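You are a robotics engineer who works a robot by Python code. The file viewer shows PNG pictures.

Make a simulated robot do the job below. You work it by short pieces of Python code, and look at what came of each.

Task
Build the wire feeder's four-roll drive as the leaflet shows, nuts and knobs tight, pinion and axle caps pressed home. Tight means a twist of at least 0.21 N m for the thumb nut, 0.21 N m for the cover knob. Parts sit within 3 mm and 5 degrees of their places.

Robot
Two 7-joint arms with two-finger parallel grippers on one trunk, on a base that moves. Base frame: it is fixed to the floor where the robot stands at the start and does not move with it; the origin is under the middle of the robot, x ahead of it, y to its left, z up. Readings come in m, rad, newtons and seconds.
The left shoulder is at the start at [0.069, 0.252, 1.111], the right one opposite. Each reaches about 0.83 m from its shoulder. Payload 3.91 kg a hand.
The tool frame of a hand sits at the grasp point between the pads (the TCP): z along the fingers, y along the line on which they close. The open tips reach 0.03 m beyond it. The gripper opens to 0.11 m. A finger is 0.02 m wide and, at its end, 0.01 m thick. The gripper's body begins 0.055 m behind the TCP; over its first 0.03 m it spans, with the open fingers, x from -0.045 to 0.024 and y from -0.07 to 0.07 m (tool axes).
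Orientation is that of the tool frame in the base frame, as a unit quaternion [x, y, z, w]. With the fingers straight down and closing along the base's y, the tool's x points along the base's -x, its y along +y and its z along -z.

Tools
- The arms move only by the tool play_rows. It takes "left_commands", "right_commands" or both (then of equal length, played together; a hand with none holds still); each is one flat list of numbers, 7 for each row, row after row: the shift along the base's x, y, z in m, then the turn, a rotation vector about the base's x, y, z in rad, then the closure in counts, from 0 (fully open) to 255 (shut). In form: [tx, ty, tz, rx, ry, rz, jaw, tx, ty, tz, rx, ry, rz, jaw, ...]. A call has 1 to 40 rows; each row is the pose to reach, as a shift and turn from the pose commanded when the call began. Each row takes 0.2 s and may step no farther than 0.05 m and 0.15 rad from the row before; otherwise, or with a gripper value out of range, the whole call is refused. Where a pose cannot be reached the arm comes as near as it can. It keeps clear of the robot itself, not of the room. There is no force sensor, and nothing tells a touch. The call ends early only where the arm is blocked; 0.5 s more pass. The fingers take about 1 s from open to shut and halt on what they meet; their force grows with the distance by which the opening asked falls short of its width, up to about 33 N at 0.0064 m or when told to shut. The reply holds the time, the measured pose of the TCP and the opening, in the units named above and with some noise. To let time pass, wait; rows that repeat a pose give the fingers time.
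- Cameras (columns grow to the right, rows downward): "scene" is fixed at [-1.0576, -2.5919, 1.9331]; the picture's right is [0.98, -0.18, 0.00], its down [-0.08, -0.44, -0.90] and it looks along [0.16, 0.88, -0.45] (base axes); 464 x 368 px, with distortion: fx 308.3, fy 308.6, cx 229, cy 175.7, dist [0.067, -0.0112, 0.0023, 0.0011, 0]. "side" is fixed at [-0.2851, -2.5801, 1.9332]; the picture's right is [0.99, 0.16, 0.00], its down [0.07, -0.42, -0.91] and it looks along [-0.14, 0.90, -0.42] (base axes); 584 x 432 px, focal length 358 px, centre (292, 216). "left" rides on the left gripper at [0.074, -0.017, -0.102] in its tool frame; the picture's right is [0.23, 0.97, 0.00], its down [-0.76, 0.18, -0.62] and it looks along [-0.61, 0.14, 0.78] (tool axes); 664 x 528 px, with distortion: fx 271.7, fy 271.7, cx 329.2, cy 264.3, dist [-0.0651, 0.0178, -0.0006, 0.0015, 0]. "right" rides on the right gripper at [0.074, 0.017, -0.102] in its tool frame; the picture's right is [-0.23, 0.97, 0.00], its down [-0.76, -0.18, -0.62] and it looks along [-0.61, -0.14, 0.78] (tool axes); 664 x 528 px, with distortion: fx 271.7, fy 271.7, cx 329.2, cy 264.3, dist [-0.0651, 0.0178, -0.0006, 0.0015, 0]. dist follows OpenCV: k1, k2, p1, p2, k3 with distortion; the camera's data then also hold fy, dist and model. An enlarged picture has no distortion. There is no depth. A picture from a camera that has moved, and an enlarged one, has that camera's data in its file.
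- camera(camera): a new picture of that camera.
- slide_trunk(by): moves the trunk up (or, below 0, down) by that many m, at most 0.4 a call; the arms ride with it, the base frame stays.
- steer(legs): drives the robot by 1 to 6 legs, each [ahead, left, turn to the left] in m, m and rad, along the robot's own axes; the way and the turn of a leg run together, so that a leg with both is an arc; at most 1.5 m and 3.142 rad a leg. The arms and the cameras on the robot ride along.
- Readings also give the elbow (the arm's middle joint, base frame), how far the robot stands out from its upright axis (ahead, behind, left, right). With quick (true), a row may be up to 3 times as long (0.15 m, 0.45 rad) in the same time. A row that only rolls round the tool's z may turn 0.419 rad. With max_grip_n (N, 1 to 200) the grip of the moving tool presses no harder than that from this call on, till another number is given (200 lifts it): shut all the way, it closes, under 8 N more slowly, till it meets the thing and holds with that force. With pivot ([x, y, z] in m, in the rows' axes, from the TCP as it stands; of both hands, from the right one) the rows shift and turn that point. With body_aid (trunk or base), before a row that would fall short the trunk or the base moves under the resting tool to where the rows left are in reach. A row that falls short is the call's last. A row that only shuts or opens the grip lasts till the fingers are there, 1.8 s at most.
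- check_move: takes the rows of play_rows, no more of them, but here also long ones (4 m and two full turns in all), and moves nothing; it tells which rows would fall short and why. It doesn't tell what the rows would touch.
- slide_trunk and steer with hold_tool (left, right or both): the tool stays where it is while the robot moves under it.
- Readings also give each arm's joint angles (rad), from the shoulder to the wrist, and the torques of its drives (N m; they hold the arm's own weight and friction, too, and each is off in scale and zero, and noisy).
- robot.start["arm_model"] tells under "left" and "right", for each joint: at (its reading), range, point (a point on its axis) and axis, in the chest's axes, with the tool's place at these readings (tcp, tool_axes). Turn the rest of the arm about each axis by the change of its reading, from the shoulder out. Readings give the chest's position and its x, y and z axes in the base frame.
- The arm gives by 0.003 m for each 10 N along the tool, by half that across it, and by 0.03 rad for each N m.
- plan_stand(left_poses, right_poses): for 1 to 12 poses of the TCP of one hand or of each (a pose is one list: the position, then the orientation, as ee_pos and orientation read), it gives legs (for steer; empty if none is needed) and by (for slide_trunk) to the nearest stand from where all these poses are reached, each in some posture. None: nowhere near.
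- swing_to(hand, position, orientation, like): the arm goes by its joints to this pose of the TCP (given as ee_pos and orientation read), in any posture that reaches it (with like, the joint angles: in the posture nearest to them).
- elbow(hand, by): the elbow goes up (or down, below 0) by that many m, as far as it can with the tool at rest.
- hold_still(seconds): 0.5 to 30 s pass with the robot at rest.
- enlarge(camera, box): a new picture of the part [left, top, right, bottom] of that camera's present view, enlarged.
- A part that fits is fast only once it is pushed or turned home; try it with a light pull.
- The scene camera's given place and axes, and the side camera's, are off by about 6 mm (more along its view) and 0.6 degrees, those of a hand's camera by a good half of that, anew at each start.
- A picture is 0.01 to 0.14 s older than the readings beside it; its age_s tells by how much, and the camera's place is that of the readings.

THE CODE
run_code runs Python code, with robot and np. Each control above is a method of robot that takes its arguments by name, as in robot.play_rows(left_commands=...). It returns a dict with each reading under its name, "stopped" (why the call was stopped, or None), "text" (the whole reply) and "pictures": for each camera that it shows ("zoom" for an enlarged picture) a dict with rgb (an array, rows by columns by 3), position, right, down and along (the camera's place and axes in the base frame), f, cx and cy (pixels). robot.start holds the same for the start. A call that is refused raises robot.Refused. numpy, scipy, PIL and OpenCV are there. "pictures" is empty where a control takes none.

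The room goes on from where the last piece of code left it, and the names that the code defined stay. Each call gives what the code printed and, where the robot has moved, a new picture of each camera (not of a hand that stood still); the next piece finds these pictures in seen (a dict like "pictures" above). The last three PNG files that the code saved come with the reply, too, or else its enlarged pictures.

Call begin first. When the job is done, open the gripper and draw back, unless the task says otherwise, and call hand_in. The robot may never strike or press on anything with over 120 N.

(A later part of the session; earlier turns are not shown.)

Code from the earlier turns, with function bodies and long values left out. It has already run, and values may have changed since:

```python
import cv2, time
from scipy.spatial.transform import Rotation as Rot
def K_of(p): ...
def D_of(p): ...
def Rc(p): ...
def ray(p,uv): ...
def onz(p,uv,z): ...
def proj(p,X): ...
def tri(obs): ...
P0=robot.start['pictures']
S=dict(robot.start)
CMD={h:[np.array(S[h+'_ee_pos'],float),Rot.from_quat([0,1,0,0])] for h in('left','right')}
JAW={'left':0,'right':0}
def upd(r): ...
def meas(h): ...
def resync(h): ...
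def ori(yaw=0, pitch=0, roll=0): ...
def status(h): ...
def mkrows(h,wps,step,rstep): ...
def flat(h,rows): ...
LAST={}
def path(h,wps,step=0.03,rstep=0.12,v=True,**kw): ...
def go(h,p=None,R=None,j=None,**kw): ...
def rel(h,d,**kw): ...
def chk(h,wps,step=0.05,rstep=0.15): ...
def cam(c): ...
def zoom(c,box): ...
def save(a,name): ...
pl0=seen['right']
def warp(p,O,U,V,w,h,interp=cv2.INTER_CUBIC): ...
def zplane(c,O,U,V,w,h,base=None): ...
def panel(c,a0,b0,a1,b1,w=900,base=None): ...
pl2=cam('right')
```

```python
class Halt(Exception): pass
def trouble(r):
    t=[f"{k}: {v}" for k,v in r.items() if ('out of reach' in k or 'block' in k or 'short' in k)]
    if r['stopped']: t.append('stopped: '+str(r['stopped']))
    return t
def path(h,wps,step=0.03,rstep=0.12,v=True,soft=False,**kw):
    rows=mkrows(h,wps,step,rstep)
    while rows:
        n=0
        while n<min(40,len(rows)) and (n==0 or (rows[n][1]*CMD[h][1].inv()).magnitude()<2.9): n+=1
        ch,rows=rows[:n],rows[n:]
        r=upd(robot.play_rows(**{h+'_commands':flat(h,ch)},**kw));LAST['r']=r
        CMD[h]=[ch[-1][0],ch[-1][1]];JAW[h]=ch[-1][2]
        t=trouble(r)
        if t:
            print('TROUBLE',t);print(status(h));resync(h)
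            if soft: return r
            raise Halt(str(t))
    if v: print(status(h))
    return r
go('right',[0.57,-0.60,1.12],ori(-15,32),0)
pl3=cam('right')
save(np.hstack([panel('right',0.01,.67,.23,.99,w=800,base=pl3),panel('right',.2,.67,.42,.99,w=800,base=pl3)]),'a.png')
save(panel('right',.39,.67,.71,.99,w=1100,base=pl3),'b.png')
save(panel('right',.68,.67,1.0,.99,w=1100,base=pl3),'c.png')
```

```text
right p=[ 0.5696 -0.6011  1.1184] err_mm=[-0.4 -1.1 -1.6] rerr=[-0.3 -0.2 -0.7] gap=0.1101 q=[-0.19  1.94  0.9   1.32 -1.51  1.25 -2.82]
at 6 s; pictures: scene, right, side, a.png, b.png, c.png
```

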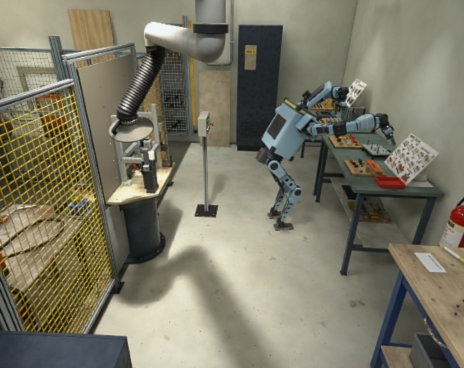

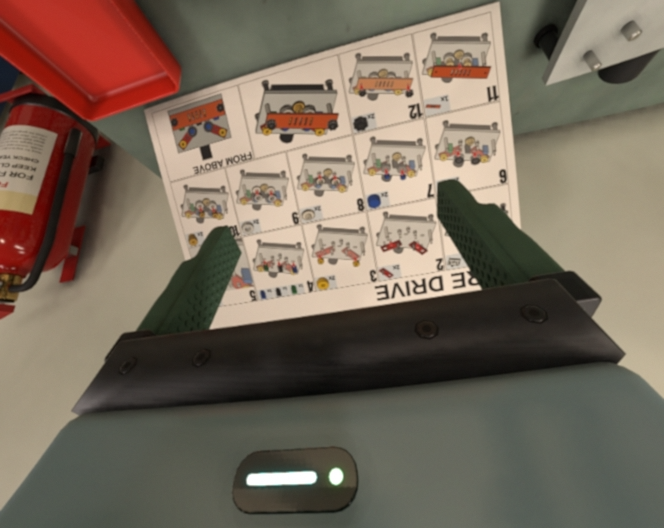

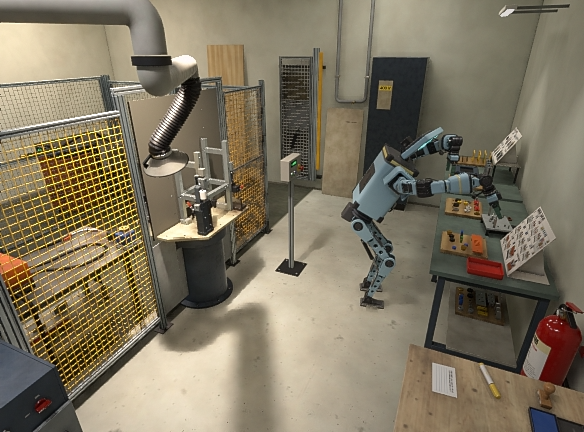

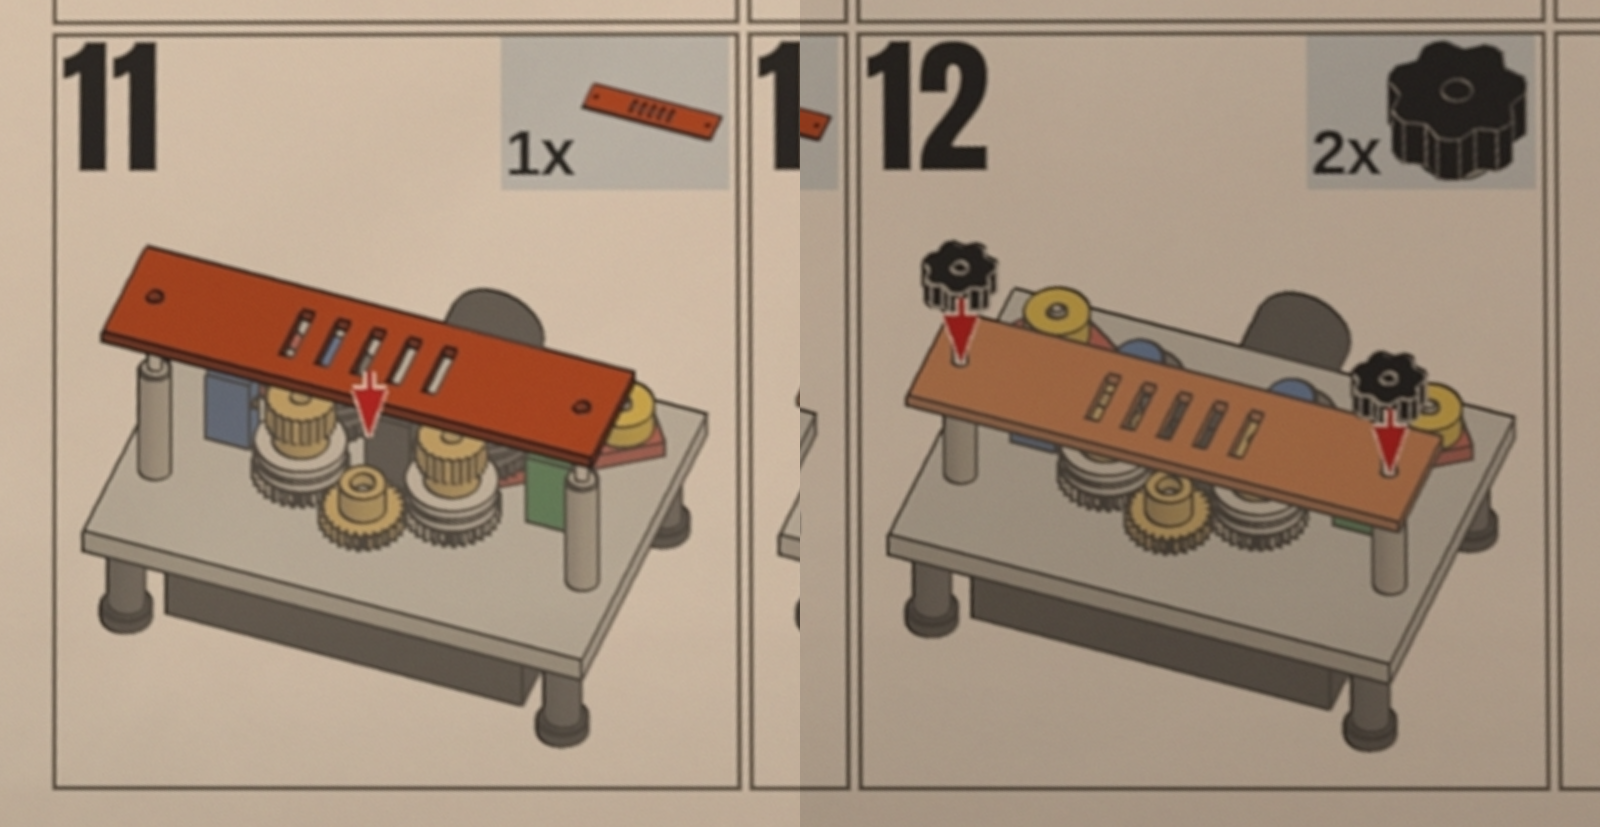

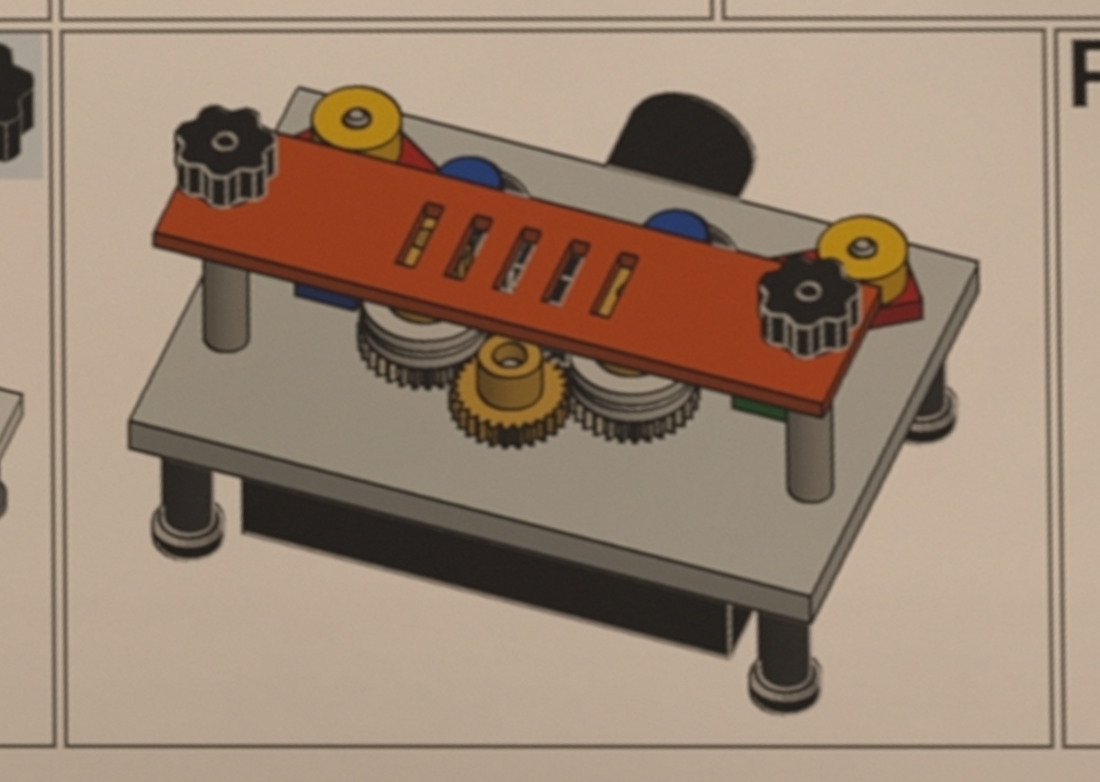

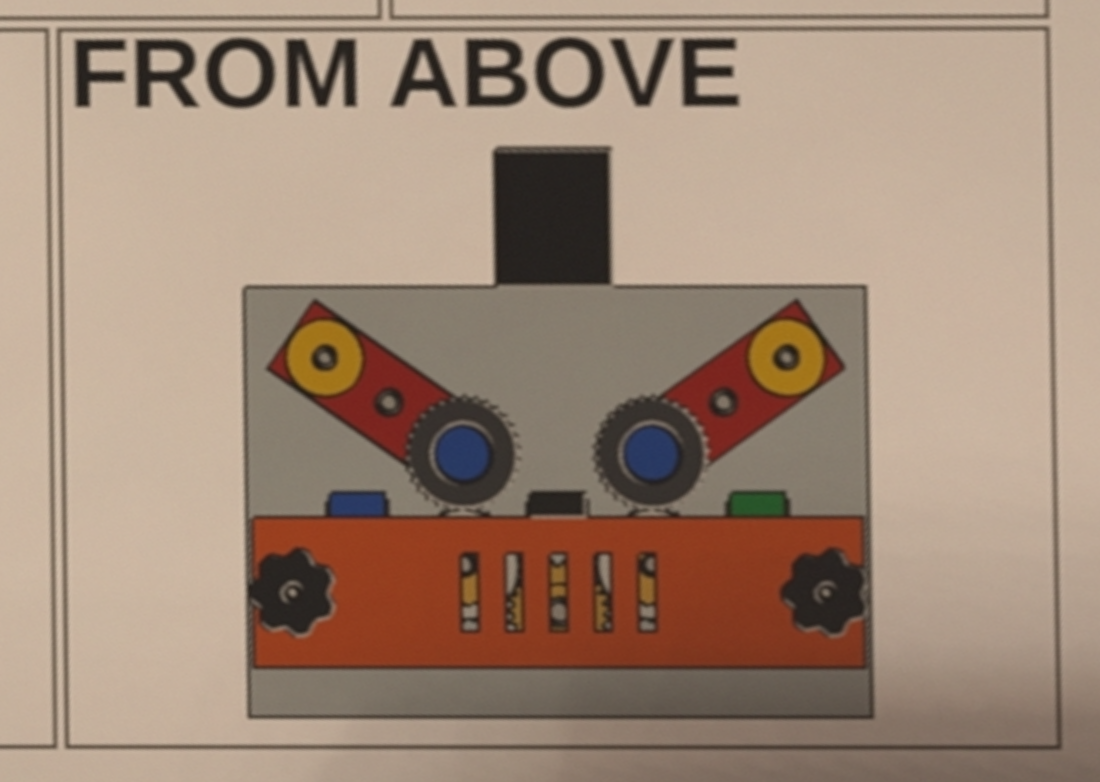

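```python
go('right',[0.50,-0.42,1.17],ori(-15,25),0)
pa=cam('right')
print(tri([(pl3,(548,83)),(pl0,(474,88))]))
```

```text
right p=[ 0.5006 -0.4191  1.1695] err_mm=[ 0.6  0.9 -0.5] rerr=[ 0.1 -0.1 -0.4] gap=0.1101 q=[-0.02  2.02  0.98  1.79 -1.42  1.56 -2.31]
(array([ 0.7805, -0.391 ,  0.8979]), [0.0009, 0.0009])
at 8 s; pictures: scene, right, side
```

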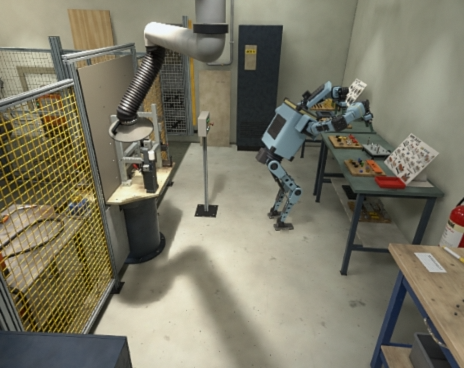

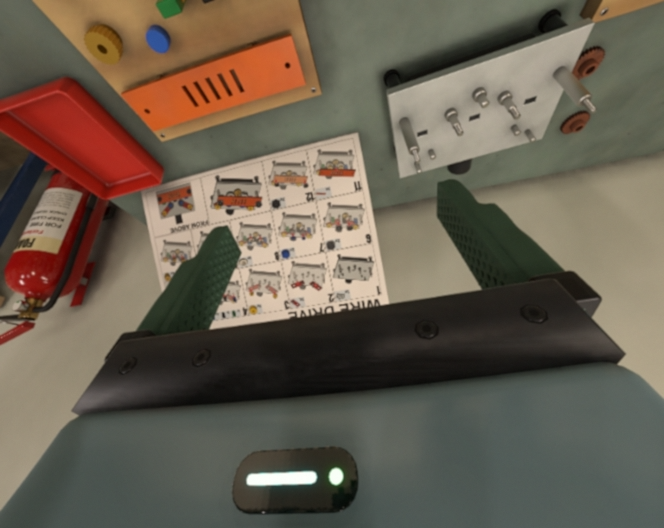

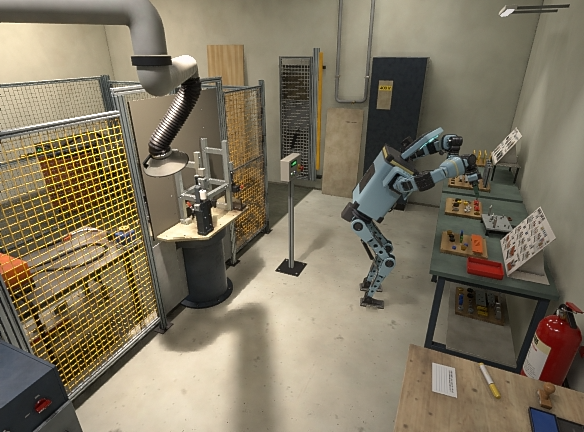

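```python
print('plate FR',tri([(pa,(387,91)),(P0['left'],(129,217))]))
print('plate FL',tri([(pa,(594,22)),(P0['left'],(261,252))]))
print('plate BR',tri([(pa,(401,177)),(pl3,(548,83))]))
print('BL',onz(pa,(540,143),0.88))
for n,uv in [('arm1',(333,272)),('arm2',(383,290)),('pinion',(298,253)),('ring',(341,197)),('ring2',(404,272)),('TL corner',(476,221))]:
    print(n,onz(P0['left'],uv,0.875))
for n,uv in [('cap',(188,215)),('nut',(198,240)),('cover',(265,270)),('blue',(290,238))]:
    print(n,onz(P0['right'],uv,0.87))
def pose(p,R): return list(map(float,p))+list(map(float,R.as_quat()))
Lp=[pose([0.76,-0.17,0.92],ori(-15)),pose([0.75,-0.36,0.92],ori(-15)),pose([0.68,0.05,0.88],ori(-15)),pose([0.52,-0.02,0.88],ori(-15))]
Rp=[pose([0.76,-0.17,0.92],ori(-15)),pose([0.75,-0.36,0.92],ori(-15)),pose([0.5,-0.55,0.87],ori(-15)),pose([0.37,-0.6,0.88],ori(-15))]
print(robot.plan_stand(left_poses=Lp,right_poses=Rp)['text'])
```

```text
plate FR (array([ 0.6229, -0.3702,  0.9018]), [0.004, 0.004])
plate FL (array([ 0.6544, -0.1511,  0.9018]), [0.0037, 0.0037])
plate BR (array([ 0.7765, -0.3929,  0.9005]), [0.0003, 0.0003])
BL [ 0.8516 -0.1607  0.88  ]
arm1 [ 0.6873 -0.0106  0.875 ]
arm2 [0.7115 0.1037 0.875 ]
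pinion [ 0.6569 -0.0859  0.875 ]
ring [ 0.5293 -0.0357  0.875 ]
ring2 [0.655  0.1274 0.875 ]
TL corner [0.517  0.2056 0.875 ]
cap [ 0.3718 -0.6173  0.87  ]
nut [ 0.4256 -0.6273  0.87  ]
cover [ 0.5269 -0.5267  0.87  ]
blue [ 0.463  -0.4503  0.87  ]
legs: None
by: None
at 8 s; pictures: scene, side
```

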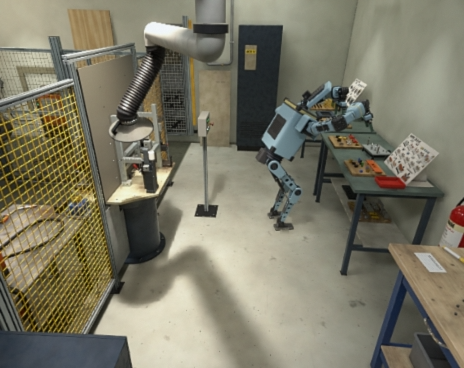

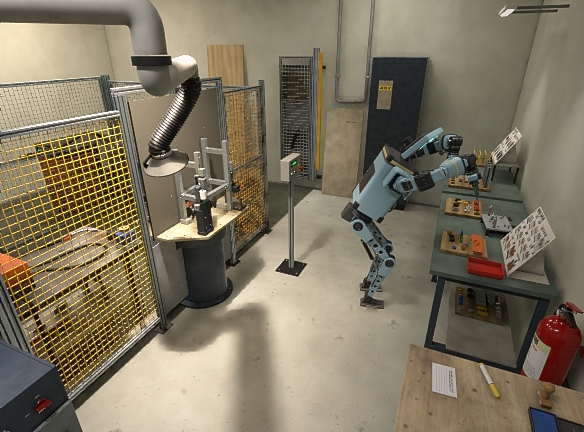

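```python
print(robot.plan_stand(left_poses=Lp)['text'])
print(robot.plan_stand(right_poses=Rp)['text'])
print(robot.plan_stand(left_poses=[pose([0.72,-0.27,0.92],ori(-15))],right_poses=[pose([0.72,-0.27,0.92],ori(-15))])['text'])
AM=robot.start['arm_model']
def fk(h,q,full=False):
    m=AM[h];R=np.eye(3);t=np.zeros(3);ax=[];pt=[]
    for i in range(7):
        a=np.array(m['axis'][i]);a=a/np.linalg.norm(a);p=np.array(m['point'][i])
        ax.append(R@a);pt.append(R@p+t)
        Ri=Rot.from_rotvec(a*(q[i]-m['at'][i])).as_matrix()
        t=t+R@(p-Ri@p);R=R@Ri
    P=R@np.array(m['tcp'])+t;RR=R@np.array(m['tool_axes']).T
    return (P,RR,np.array(ax),np.array(pt)) if full else (P,RR)
def chest(): return np.array(S['chest position']),np.array(S['chest axes']).T
for h in('left','right'):
    P,RR,ax,pt=fk(h,S[h+'_joint angles'],True);c,C=chest()
    print(h,C@P+c,S[h+'_ee_pos']);print(pt@C.T+c);print(np.linalg.norm(pt[3]-pt[1]),np.linalg.norm(pt[5]-pt[3]),np.linalg.norm(P-pt[5]))
```

```text
legs: [[0.15, -0.375, 0.0], [0.0, 0.0, -0.262]]
by: 0.0
legs: [[0.225, 0.0, 0.0]]
by: 0.0
legs: [[0.225, -0.225, 0.0]]
by: 0.0
left [ 0.4241 -0.0801  1.1877] [0.425, -0.08, 1.1876]
[[ 0.0686  0.1814  1.1097]
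 [ 0.0686  0.2514  1.1098]
 [ 0.1569  0.2451  1.156 ]
 [ 0.358   0.2013  1.2691]
 [ 0.3973  0.1164  1.3116]
 [ 0.4241 -0.0799  1.3778]
 [ 0.4241 -0.0799  1.3228]]
0.33414902188061574 0.308625113319613 0.19005183503353504
right [ 0.4996 -0.42    1.1704] [0.5006, -0.4191, 1.1695]
[[ 0.0686 -0.1826  1.1096]
 [ 0.0686 -0.2526  1.1096]
 [ 0.0903 -0.3427  1.1467]
 [ 0.1666 -0.5422  1.2443]
 [ 0.2564 -0.5127  1.2846]
 [ 0.4216 -0.3986  1.3423]
 [ 0.4443 -0.4048  1.2925]]
0.33412018204857064 0.30867148499357155 0.1900518086774418
at 8 s; pictures: scene, side
```

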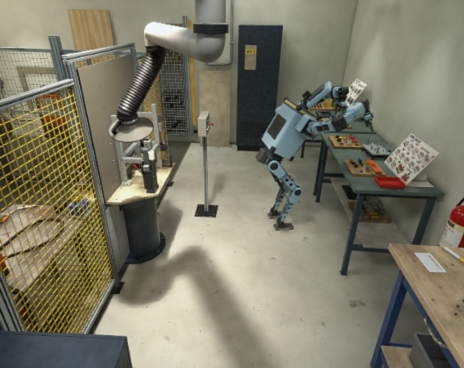

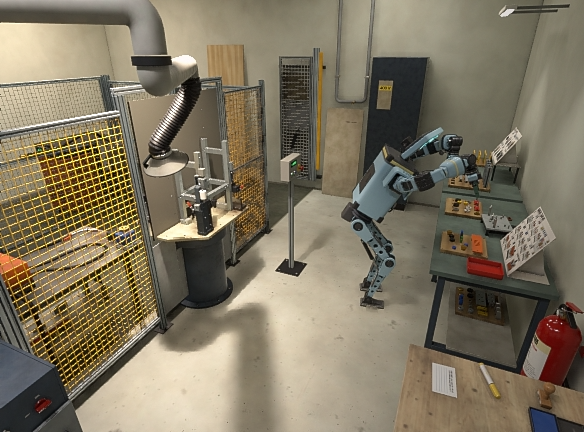

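```python
print(chk('right',[([0.36,-0.33,1.17],ori(0,0),0)]))
print(chk('left',[([0.40,0.2,1.17],ori(0,0),0)]))
go('right',[0.36,-0.33,1.17],ori(0,0),0)
go('left',[0.40,0.2,1.17],ori(0,0),0)
def steer(legs,**kw):
    r=upd(robot.steer(legs=legs,**kw));LAST['r']=r
    for h in('left','right'): resync(h)
    print(S['robot x, y, heading'],trouble(r));return r
r=steer([[0.10,-0.17,0],[0,0,-0.22]])
print(r['text'])
```

```text
every row is in reach
every row is in reach
right p=[ 0.3606 -0.3292  1.1701] err_mm=[0.6 0.8 0.1] rerr=[-0.3 -0.3 -0.3] gap=0.1101 q=[ 0.07  2.04  1.05  2.03 -0.93  1.84 -2.26]
left p=[0.4003 0.2003 1.1687] err_mm=[ 0.3  0.3 -1.3] rerr=[-0.1  0.   0. ] gap=0.1102 q=[ 2.57  0.78 -1.38  1.92 -1.03  1.92 -1.86]
[0.0961, -0.17, -0.22] []
clock: 15.2
left_ee_pos: [0.5357, -0.0605, 1.1689]
left_orientation: [0.11, 0.994, 0.0, 0.0]
left_finger_gap: 0.1102
left_joint angles: [2.569, 0.775, -1.382, 1.918, -1.026, 1.925, -1.862]
left_joint torques: [12.0, -0.43, 8.59, 0.4, -0.03, -0.27, -0.1]
left_elbow: [0.4914, 0.2176, 1.2395]
right_ee_pos: [0.3801, -0.5689, 1.1694]
right_orientation: [0.113, 0.994, -0.003, 0.002]
right_finger_gap: 0.1101
right_joint angles: [0.068, 2.037, 1.052, 2.026, -0.93, 1.84, -2.257]
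right_joint torques: [7.35, 5.55, 5.54, -5.92, -0.04, 0.17, -0.04]
right_elbow: [0.1346, -0.7269, 1.2606]
trunk travel left (down, up): [-0.376, 0.139]
robot x, y, heading: [0.0961, -0.17, -0.22]
stands out: [0.447, 0.299, 0.533, 0.613]
chest position: [0.151, -0.1801, 1.1195]
chest axes: [[0.8539, -0.1915, -0.4839], [0.2187, 0.9758, -0.0003], [0.4722, -0.1056, 0.8751]]
at 15 s; pictures: scene, right, left, side
```

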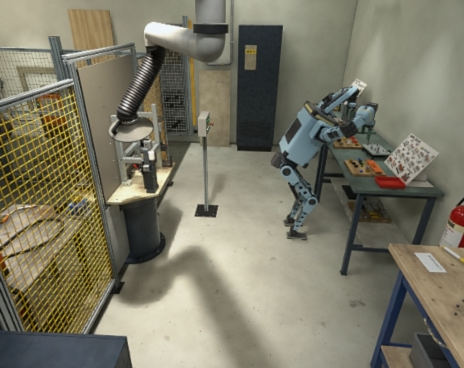

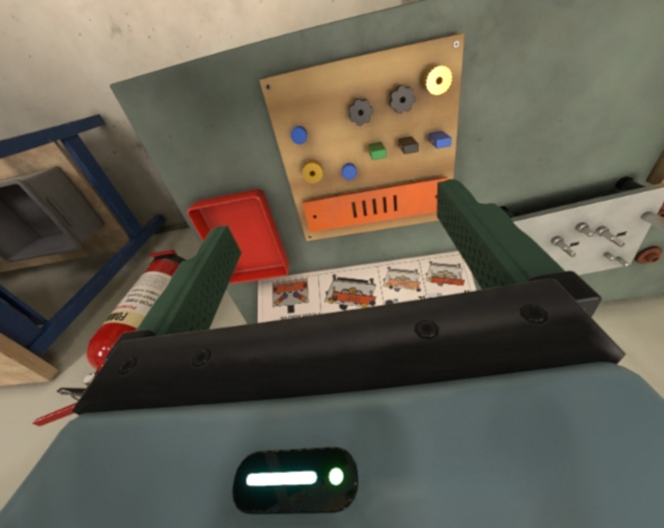

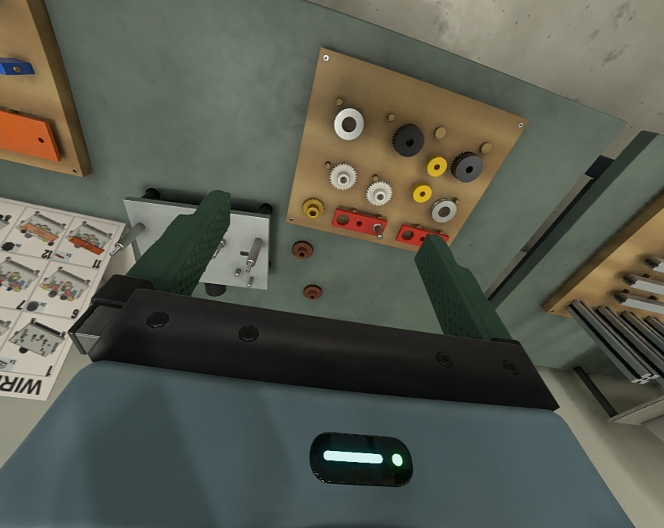

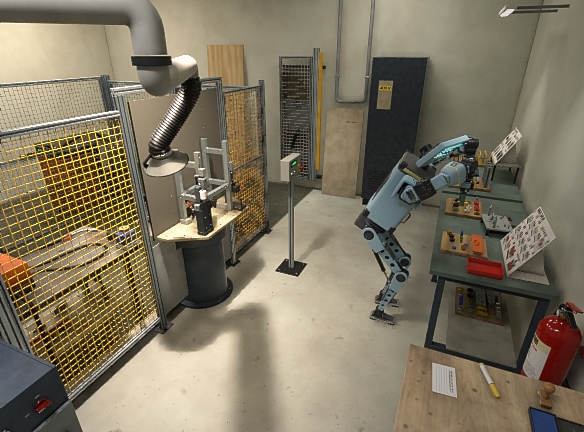

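```python
tl0=zoom('left',[280,30,540,260]);tr0=zoom('right',[240,25,490,250])
save(tl0['rgb'][::-1,::-1],'a.png');save(tr0['rgb'][::-1,::-1],'b.png')
r=steer([[0.09,0.02,0]])
```

```text
[0.1895, -0.1692, -0.217] []
at 17 s; pictures: scene, right, left, side, a.png, b.png
```

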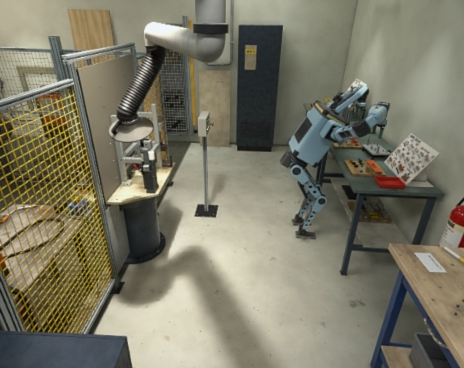

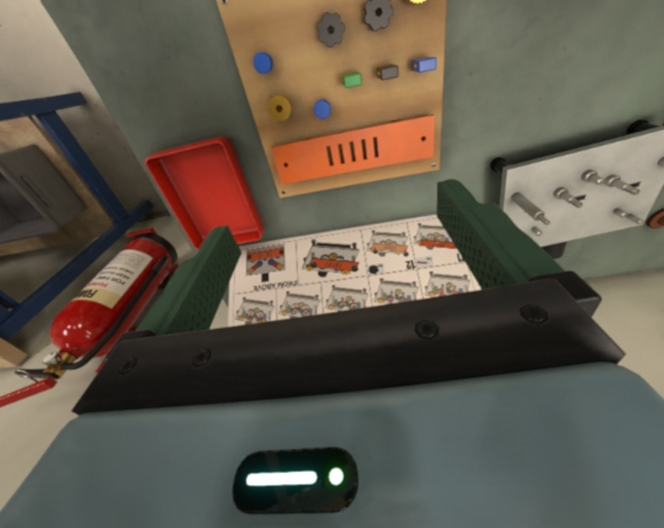

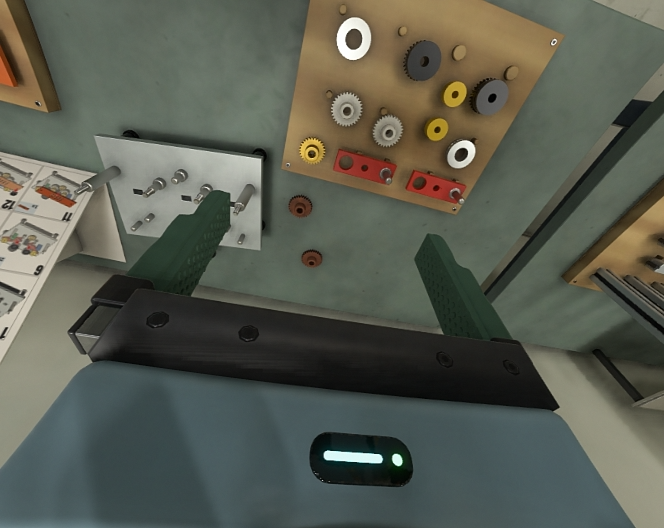

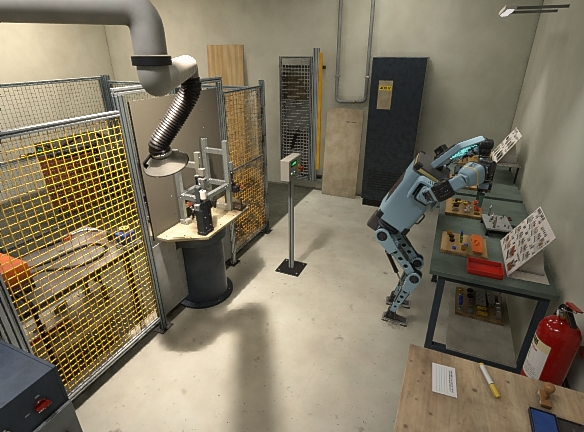

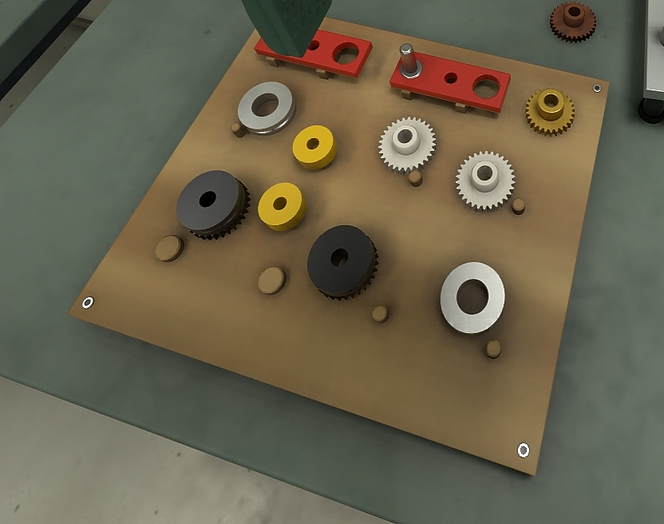

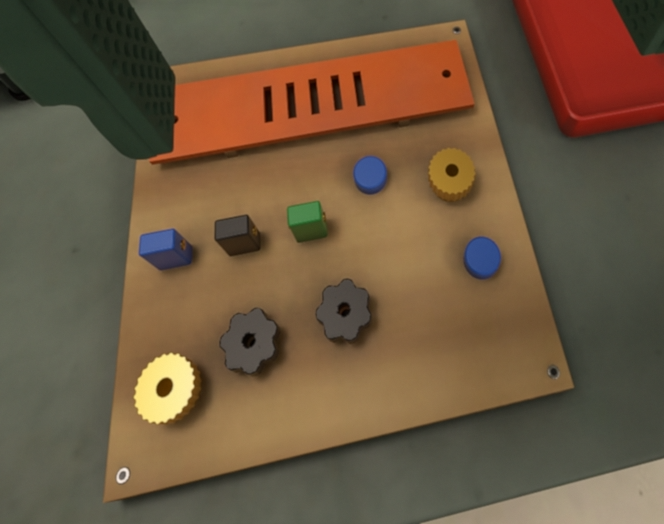

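```python
go('left',[0.62,0.03,1.02],ori(-10,0),0)
t=time.time();ps=[cam('left') for i in range(8)];print(time.time()-t,S['clock'])
print(np.array([p['position'] for p in ps]));print(np.array([p['along'] for p in ps]))
print(robot.camera(camera='left')['text'])
t=time.time();z=zoom('left',[200,0,460,200]);print(time.time()-t,z['position'],z['along'])
```

```text
left p=[0.6195 0.0291 1.0191] err_mm=[-0.5 -0.9 -0.9] rerr=[-0.  -0.1 -0.1] gap=0.1102 q=[ 2.3   1.18 -1.47  2.28 -1.3   1.74 -1.97]
5.58956503868103 18.6
[[0.5433 0.026  1.1214]
 [0.5433 0.026  1.1214]
 [0.5433 0.026  1.1214]
 [0.5433 0.026  1.1214]
 [0.5433 0.026  1.1214]
 [0.5433 0.026  1.1214]
 [0.5433 0.026  1.1214]
 [0.5433 0.026  1.1214]]
[[ 0.6235  0.0324 -0.7812]
 [ 0.6235  0.0324 -0.7812]
 [ 0.6235  0.0324 -0.7812]
 [ 0.6235  0.0324 -0.7812]
 [ 0.6235  0.0324 -0.7812]
 [ 0.6235  0.0324 -0.7812]
 [ 0.6235  0.0324 -0.7812]
 [ 0.6235  0.0324 -0.7812]]
taken
1.4072270393371582 [0.5433 0.026  1.1214] [ 0.6235  0.0324 -0.7812]
at 19 s; pictures: scene, left, side, 061_zoom.png
```

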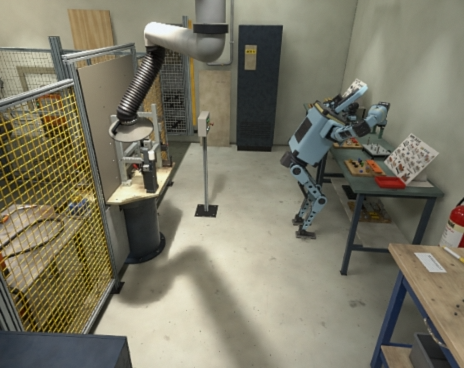

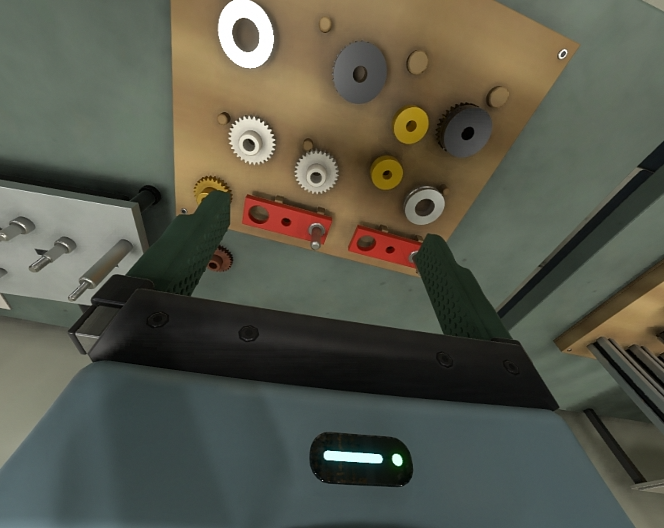

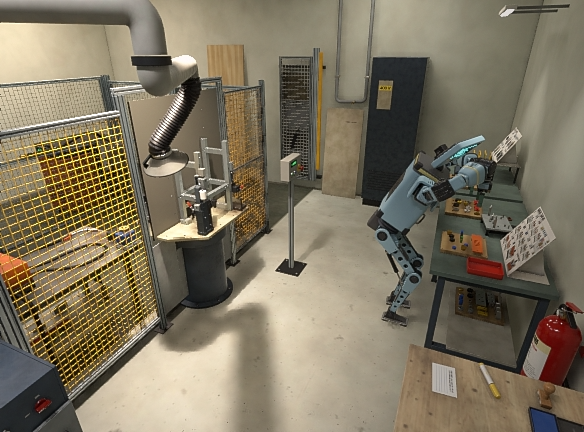

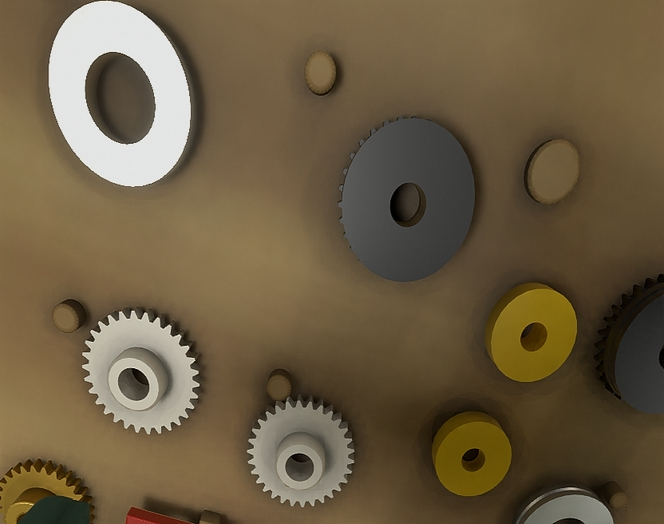

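```python
from scipy.optimize import least_squares
from scipy.ndimage import map_coordinates, gaussian_filter
CAL={'left':np.zeros(6),'right':np.zeros(6)}
def cal(p,c):
    q=dict(p);R=Rc(p);q['position']=np.array(p['position'])+R@c[:3];R2=R@Rot.from_rotvec(c[3:]).as_matrix()
    q['right'],q['down'],q['along']=R2.T;return q
def camc(h): return cal(cam(h),CAL[h])
def ortho(p,X,half,res=0.0001):
    # picture as seen from above: up = +x, left = +y
    n=int(round(2*half/res));X=np.array(X,float)
    return warp(p,X+[half,half,0],np.array([0,-2*half,0]),np.array([-2*half,0,0]),n,n)
def o2w(X,half,res,uv): return np.array([X[0]+half-(uv[1]+.5)*res,X[1]+half-(uv[0]+.5)*res,X[2]])
def w2o(X,half,res,W): return np.array([(X[1]+half-W[1])/res-.5,(X[0]+half-W[0])/res-.5])
def zat(h,X,half,base=None,hz=0.0,raw=False):
    base=base or camc(h);X=np.array(X,float)
    c=[X+[a*half,b*half,d] for a in(-1,1) for b in(-1,1) for d in(0,-hz)]
    uv=proj(base,c);lo=uv.min(0)-1;hi=uv.max(0)+2
    m=(lo+hi)/2;w=max(hi[0]-lo[0],(hi[1]-lo[1])*664/528,110)/2;w=min(w,331);hh=w*528/664
    m=np.clip(m,[w,hh],[664-w,528-hh])
    z=zoom(h,[m[0]-w,m[1]-hh,m[0]+w,m[1]+hh])
    return z if raw else cal(z,CAL[h])
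def fitc(P,w=None):
    A=np.c_[2*P,np.ones(len(P))];b=(P**2).sum(1);s=np.linalg.lstsq(A,b,rcond=None)[0]
    return s[:2],np.sqrt(max(s[2]+s[0]**2+s[1]**2,1e-12))
def circ(p,X,r,search=0.003,rtol=0.0008,res=0.0001,show=None,arc=None):
    X=np.array(X,float);half=round((r+search+rtol+0.001)/res)*res
    im=ortho(p,X,half,res);f=gaussian_filter(im.astype('f4'),(1.3,1.3,0))
    gy,gx=np.gradient(f,axis=(0,1));n=im.shape[0];c0=(n-1)/2
    th=np.linspace(0,2*np.pi,120,endpoint=False)
    if arc is not None: th=th[arc(np.stack([-np.sin(th),-np.cos(th)],1))]
    cs,sn=np.cos(th),np.sin(th)
    best=(-1,);rp=r/res;sp=int(search/res)
    for rr in np.arange(rp-rtol/res,rp+rtol/res+.1,1.5):
        acc=np.zeros((2*sp+1,2*sp+1),'f4')
        for c,s in zip(cs[::2],sn[::2]):
            x=int(round(c0+rr*c));y=int(round(c0+rr*s));sl=(slice(y-sp,y+sp+1),slice(x-sp,x+sp+1))
            g=np.linalg.norm(gx[sl]*c+gy[sl]*s,axis=2);t=np.linalg.norm(-gx[sl]*s+gy[sl]*c,axis=2)
            acc+=np.sqrt(np.maximum(g-t,0))
        i=np.unravel_index(acc.argmax(),acc.shape)
        if acc[i]>best[0]: best=(acc[i],c0+i[1]-sp,c0+i[0]-sp,rr)
    cen=np.array(best[1:3]);rr=best[3]
    for win in(4,3):
        ds=np.arange(-win,win+.01,.25);xs=cen[0]+np.outer(cs,rr+ds);ys=cen[1]+np.outer(sn,rr+ds)
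        g=np.sqrt(sum((map_coordinates(gx[...,k],[ys,xs],order=1)*cs[:,None]+map_coordinates(gy[...,k],[ys,xs],order=1)*sn[:,None])**2 for k in range(3)))
        k=g.argmax(1);ok=(k>0)&(k<len(ds)-1)&(g.max(1)>1.0);P=np.c_[xs[np.arange(len(k)),k],ys[np.arange(len(k)),k]][ok]
        if len(P)<10: return None
        s=least_squares(lambda a:np.linalg.norm(P-a[:2],axis=1)-a[2],[*cen,rr],loss='cauchy',f_scale=.7)
        cen,rr=s.x[:2],s.x[2];inl=(np.abs(s.fun)<1.2).sum()/len(th)
    if show is not None:
        v=im.copy()
        for a in th[::3]: cv2.circle(v,(int(round(cen[0]+rr*np.cos(a))),int(round(cen[1]+rr*np.sin(a)))),1,(0,255,0),-1)
        show.append(v)
    return o2w(X,half,res,cen),rr*res,inl
def sheet(ims,name,w=260,cols=6):
    ims=[cv2.resize(i,(w,w),interpolation=cv2.INTER_AREA) for i in ims]
    while len(ims)%cols and len(ims)>cols: ims.append(np.zeros_like(ims[0]))
    save(np.vstack([np.hstack(ims[i:i+cols]) for i in range(0,len(ims),cols)]),name)
p1=ps[0]
def fl(z,uv): return (z['rgb'].shape[1]-1-uv[0],z['rgb'].shape[0]-1-uv[1])
FL={}
for n,a,b in [('ring1',(246,33),(472,297)),('roll1',(360,73),(339,257)),('roll2',(467,133),(208,199)),('yel1',(411,125),(280,204)),('yel2',(387,173),(313,143)),('ring2',(425,208),(264,104)),('gear1',(249,145),(485,173)),('gear2',(316,178),(405,135)),('a1big',(259,214),(485,85)),('a1small',(286,222),(451,78)),('screwTL',(562,54),(88,302)),('screwBR',(184,211),(597,88))]:
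    FL[n],e=tri([(p1,a),(tl0,fl(tl0,b))]);print(n,FL[n],e)
```

```text
ring1 [ 0.5337 -0.0352  0.8723] [0.0004, 0.0004]
roll1 [0.5538 0.0485 0.8813] [0.0005, 0.0005]
roll2 [0.5893 0.1425 0.8808] [0.0004, 0.0004]
yel1 [0.5874 0.0953 0.8773] [0.0004, 0.0004]
yel2 [0.6283 0.0818 0.8808] [0.0009, 0.0009]
ring2 [0.6722 0.1364 0.8552] [0.0001, 0.0001]
gear1 [ 0.6106 -0.0405  0.8759] [0.0001, 0.0001]
gear2 [0.638  0.0184 0.8755] [0.0002, 0.0002]
a1big [ 0.6771 -0.0378  0.8786] [0.0006, 0.0006]
a1small [ 0.6853 -0.0113  0.8762] [0.0003, 0.0003]
screwTL [0.5309 0.205  0.8636] [0.0004, 0.0004]
screwBR [ 0.6875 -0.1257  0.8582] [0.0002, 0.0002]
at 19 s; pictures: none, as the robot has not moved
```

```python
FL['ring2']=onz(p1,(425,208),0.872)
sh=[]
RL={'ring1':.02,'roll1':.02,'roll2':.02,'yel1':.014,'yel2':.014,'ring2':.02,'gear1':.005,'gear2':.005,'a1big':.010,'a1small':.005,'screwTL':.002,'screwBR':.002}
for n in RL:
    z=zat('left',FL[n],RL[n]+.005,p1)
    print(n,circ(z,FL[n],RL[n],rtol=min(.0015,RL[n]*.4),show=sh))
sheet(sh,'a.png')
```

```text
ring1 (array([ 0.5347, -0.0352,  0.8723]), np.float64(0.019777048002540567), np.float64(1.0))
roll1 (array([0.5543, 0.0489, 0.8813]), np.float64(0.01969021448442181), np.float64(0.9666666666666667))
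roll2 (array([0.5896, 0.1437, 0.8808]), np.float64(0.019722862251928857), np.float64(0.9666666666666667))
yel1 (array([0.588 , 0.096 , 0.8773]), np.float64(0.014170633283848892), np.float64(0.9583333333333334))
yel2 (array([0.6293, 0.0827, 0.8808]), np.float64(0.013965010304813456), np.float64(0.95))
ring2 (array([0.6638, 0.1291, 0.872 ]), np.float64(0.019804073964883866), np.float64(1.0))
gear1 (array([ 0.6108, -0.0407,  0.8759]), np.float64(0.005475846887032767), np.float64(1.0))
gear2 (array([0.6376, 0.0184, 0.8755]), np.float64(0.0054843947333236285), np.float64(1.0))
a1big (array([ 0.6775, -0.0384,  0.8786]), np.float64(0.010346956912450371), np.float64(0.9416666666666667))
a1small (array([ 0.6858, -0.0113,  0.8762]), np.float64(0.004932117815047558), np.float64(0.9583333333333334))
screwTL (array([0.5309, 0.2062, 0.8636]), np.float64(0.0018638875645350084), np.float64(1.0))
screwBR (array([ 0.6884, -0.1264,  0.8582]), np.float64(0.0018997494672052982), np.float64(1.0))
at 19 s; pictures: a.png
```

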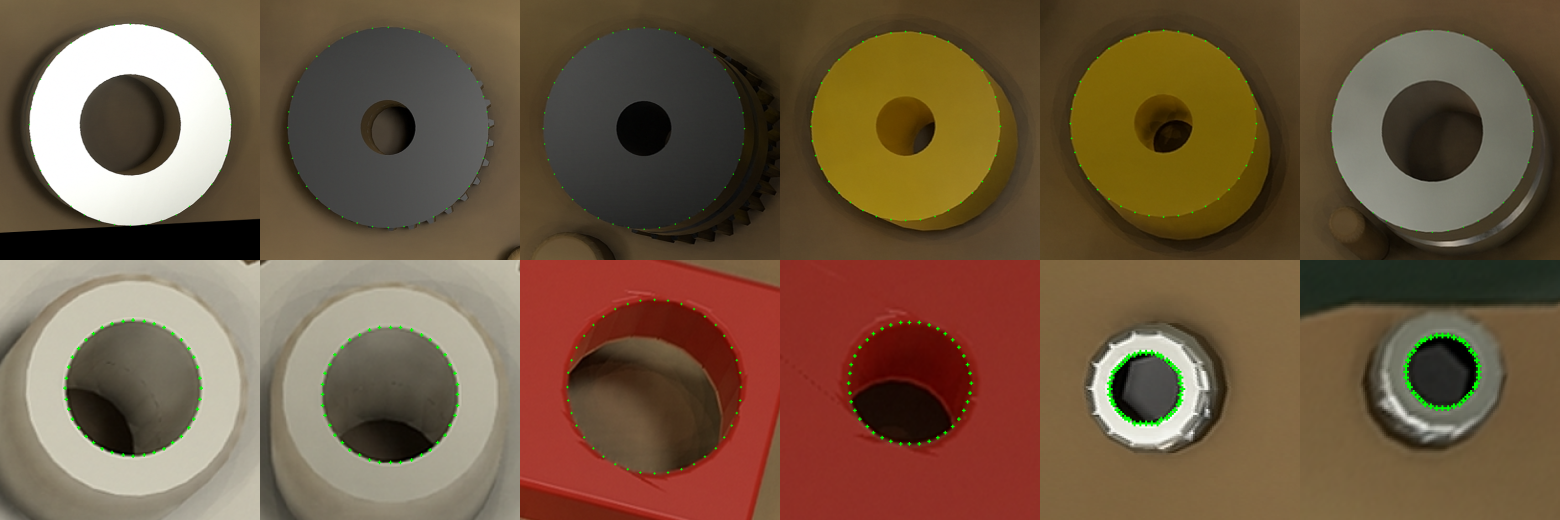

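```python
MASK={}
m=np.zeros((528,664),'u1');cv2.fillPoly(m,[np.array([(0,470),(60,320),(100,270),(160,215),(210,183),(238,187),(236,235),(205,290),(420,312),(408,250),(428,226),(480,268),(525,340),(664,500),(664,528),(0,528)])],1);MASK['left']=m
m=np.zeros((528,664),'u1');cv2.fillPoly(m,[np.array([(0,490),(110,330),(170,265),(215,219),(247,245),(220,322),(470,285),(430,222),(432,175),(460,173),(510,205),(565,265),(608,290),(664,380),(664,528),(0,528)])],1);MASK['right']=m
def vis(h,p,X,r):
    th=np.linspace(0,6.28,12);P=np.array(X)+np.c_[r*np.cos(th),r*np.sin(th),0*th]
    if (((P-p['position'])@Rc(p))[:,2]<0.02).any(): return False
    d=np.array(X)-p['position']
    if -d[2]/np.linalg.norm(d)<0.55: return False
    uv=proj(p,P)
    if (uv<6).any() or (uv[:,0]>657).any() or (uv[:,1]>520).any(): return False
    return not MASK[h][uv[:,1].astype(int),uv[:,0].astype(int)].any()
OBS={'left':[],'right':[]};VIEW={'left':[],'right':[]}
def collect(h,F,RR,names=None,search=.005,sh=None,rtol=None):
    p=cam(h);pc=cal(p,CAL[h]);vi=len(VIEW[h]);VIEW[h].append(dict(cam={k:v for k,v in p.items() if k!='rgb'},tool=meas(h),q=S[h+'_joint angles']));out=[]
    for n in names or RR:
        if not vis(h,pc,F[n],RR[n]): continue
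        z=zat(h,F[n],RR[n]+search+.001,pc,raw=True);zc=cal(z,CAL[h])
        c=circ(zc,F[n],RR[n],search=search,rtol=rtol or min(.0006,RR[n]*.15),show=sh)
        if c is None or c[2]<0.7: out.append(n+'?');continue
        d=(c[0]-zc['position'])@Rc(zc);d=d/np.linalg.norm(d)
        OBS[h].append(dict(v=vi,n=n,d=d,pos=np.array(z['position']),R=Rc(z),rho=c[1]/(zc['position'][2]-F[n][2])));out.append(n)
    print(vi,out)
RL.update(ring1=.0198,ring2=.0198,roll1=.0197,roll2=.0197,yel1=.0141,yel2=.0141,gear1=.0055,gear2=.0055,a1big=.0103,a1small=.005,screwTL=.0019,screwBR=.0019)
NL=['ring1','ring2','roll1','roll2','yel1','yel2','gear1','gear2','a1big']
collect('left',FL,RL,NL)
VP=[([0.60,0.05,0.97],ori(-10,0)),([0.62,0.02,1.0],ori(-50,0)),([0.62,0.06,1.0],ori(35,0)),([0.60,0.07,1.0],ori(80,0)),([0.60,0.06,1.0],ori(130,0)),([0.60,0.04,1.02],ori(170,0))]
print(chk('left',[(p,R,0) for p,R in VP]))
```

```text
0 ['ring2', 'roll1', 'roll2', 'yel1', 'yel2', 'gear1', 'gear2', 'a1big']
left hand would fall short: row 34 (row 34: joint 6, 7 at its end (1 is at the shoulder); short by 0.002 m and 2.007 rad; another posture of the arm reaches the last pose; with body_aid the robot looks for a place from which the rows are in reach)
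at 19 s; pictures: scene, side, 081_zoom.png, 082_zoom.png, 083_zoom.png
```

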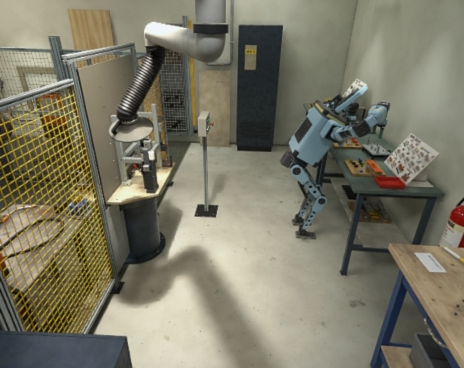

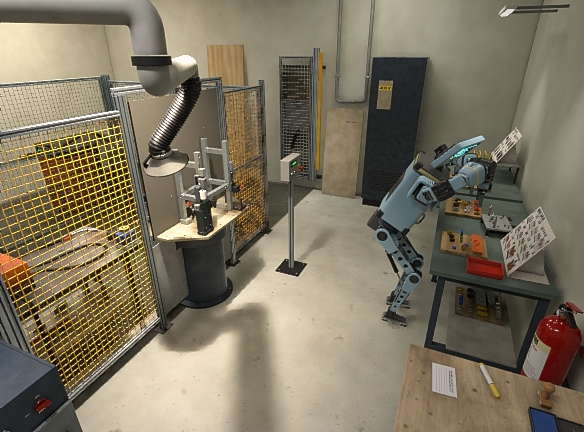

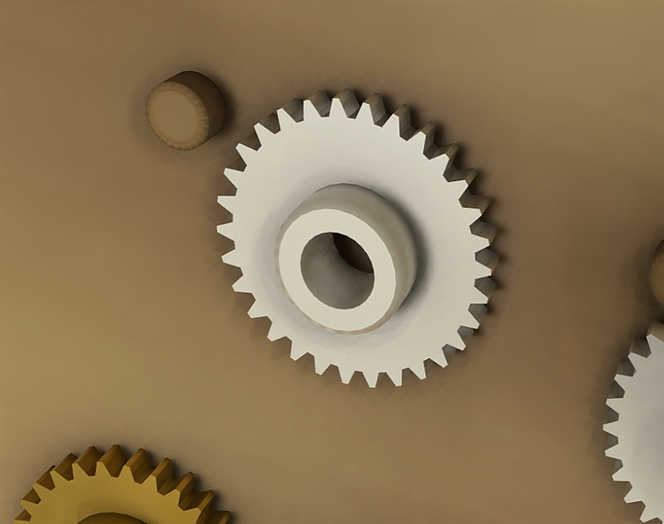

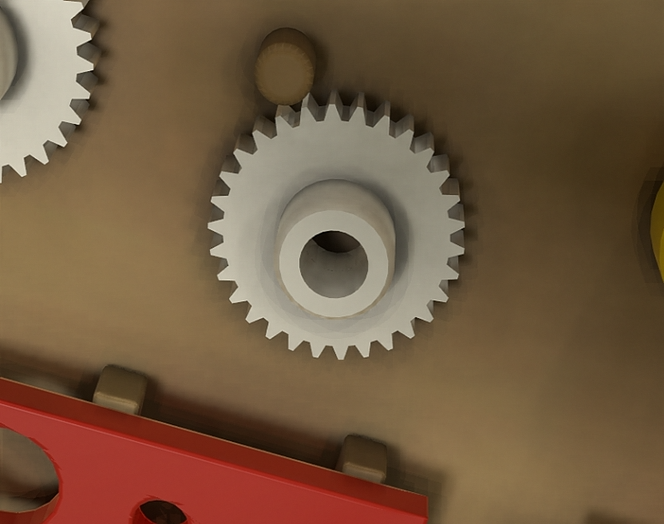

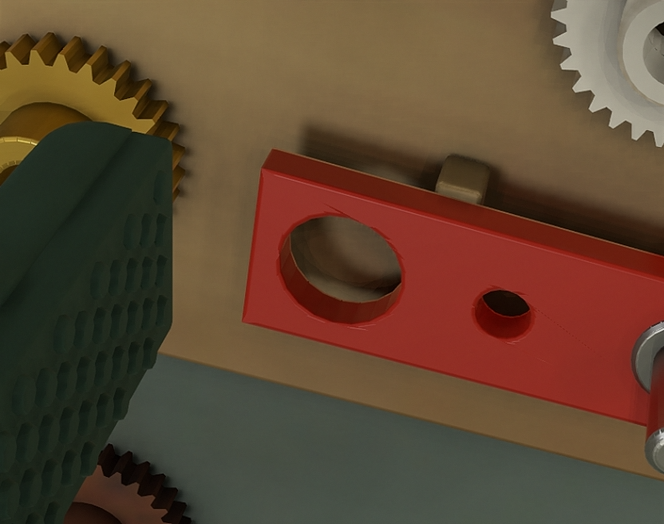

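```python
VP[-1]=([0.60,0.04,1.02],ori(160,0))
sh=[]
for p,R in VP:
    go('left',p,R,0,rstep=.14)
    collect('left',FL,RL,NL,sh=sh)
sheet(sh,'a.png',w=110,cols=12)
```

```text
left p=[0.6014 0.0501 0.9691] err_mm=[ 1.4  0.1 -0.9] rerr=[-0.  -0.1 -0.1] gap=0.1102 q=[ 2.19  1.3  -1.51  2.4  -1.42  1.66 -1.99]
1 ['ring1', 'roll1', 'roll2', 'yel1', 'yel2', 'gear2']
left p=[0.6221 0.0191 0.9994] err_mm=[ 2.1 -0.9 -0.6] rerr=[-0.2  0.1  0. ] gap=0.1102 q=[ 2.24  1.16 -1.49  2.29 -1.36  1.7  -2.64]
2 ['ring1', 'ring2', 'roll1', 'yel1', 'yel2', 'gear1', 'gear2', 'a1big']
left p=[0.6214 0.0599 0.999 ] err_mm=[ 1.4 -0.1 -1. ] rerr=[-0.1  0.1  0.2] gap=0.1102 q=[ 2.25  1.29 -1.5   2.31 -1.37  1.71 -1.28]
3 ['ring2', 'roll1', 'yel1', 'yel2', 'gear1', 'gear2', 'a1big']
left p=[0.6008 0.0697 0.9991] err_mm=[ 0.8 -0.3 -0.9] rerr=[-0.1 -0.2  0.2] gap=0.1102 q=[ 2.23  1.35 -1.47  2.38 -1.35  1.72 -0.48]
4 ['ring2', 'roll1', 'roll2', 'yel1', 'yel2', 'gear2']
left p=[0.6005 0.06   0.9995] err_mm=[ 0.5  0.  -0.5] rerr=[ 0.1 -0.2 -0.1] gap=0.1102 q=[ 2.21  1.32 -1.46  2.38 -1.37  1.72  0.42]
5 ['ring1?', 'ring2?', 'roll1?', 'roll2?', 'yel1?', 'yel2?', 'gear1?', 'gear2?']
left p=[0.6006 0.0406 1.0203] err_mm=[0.6 0.6 0.3] rerr=[0.  0.1 0.3] gap=0.1102 q=[ 2.29  1.24 -1.49  2.35 -1.3   1.73  1.02]
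6 ['ring1?', 'ring2?', 'roll1?', 'yel1?', 'yel2?', 'gear1?', 'gear2?', 'a1big?']
at 28 s; pictures: scene, left, side, a.png
```

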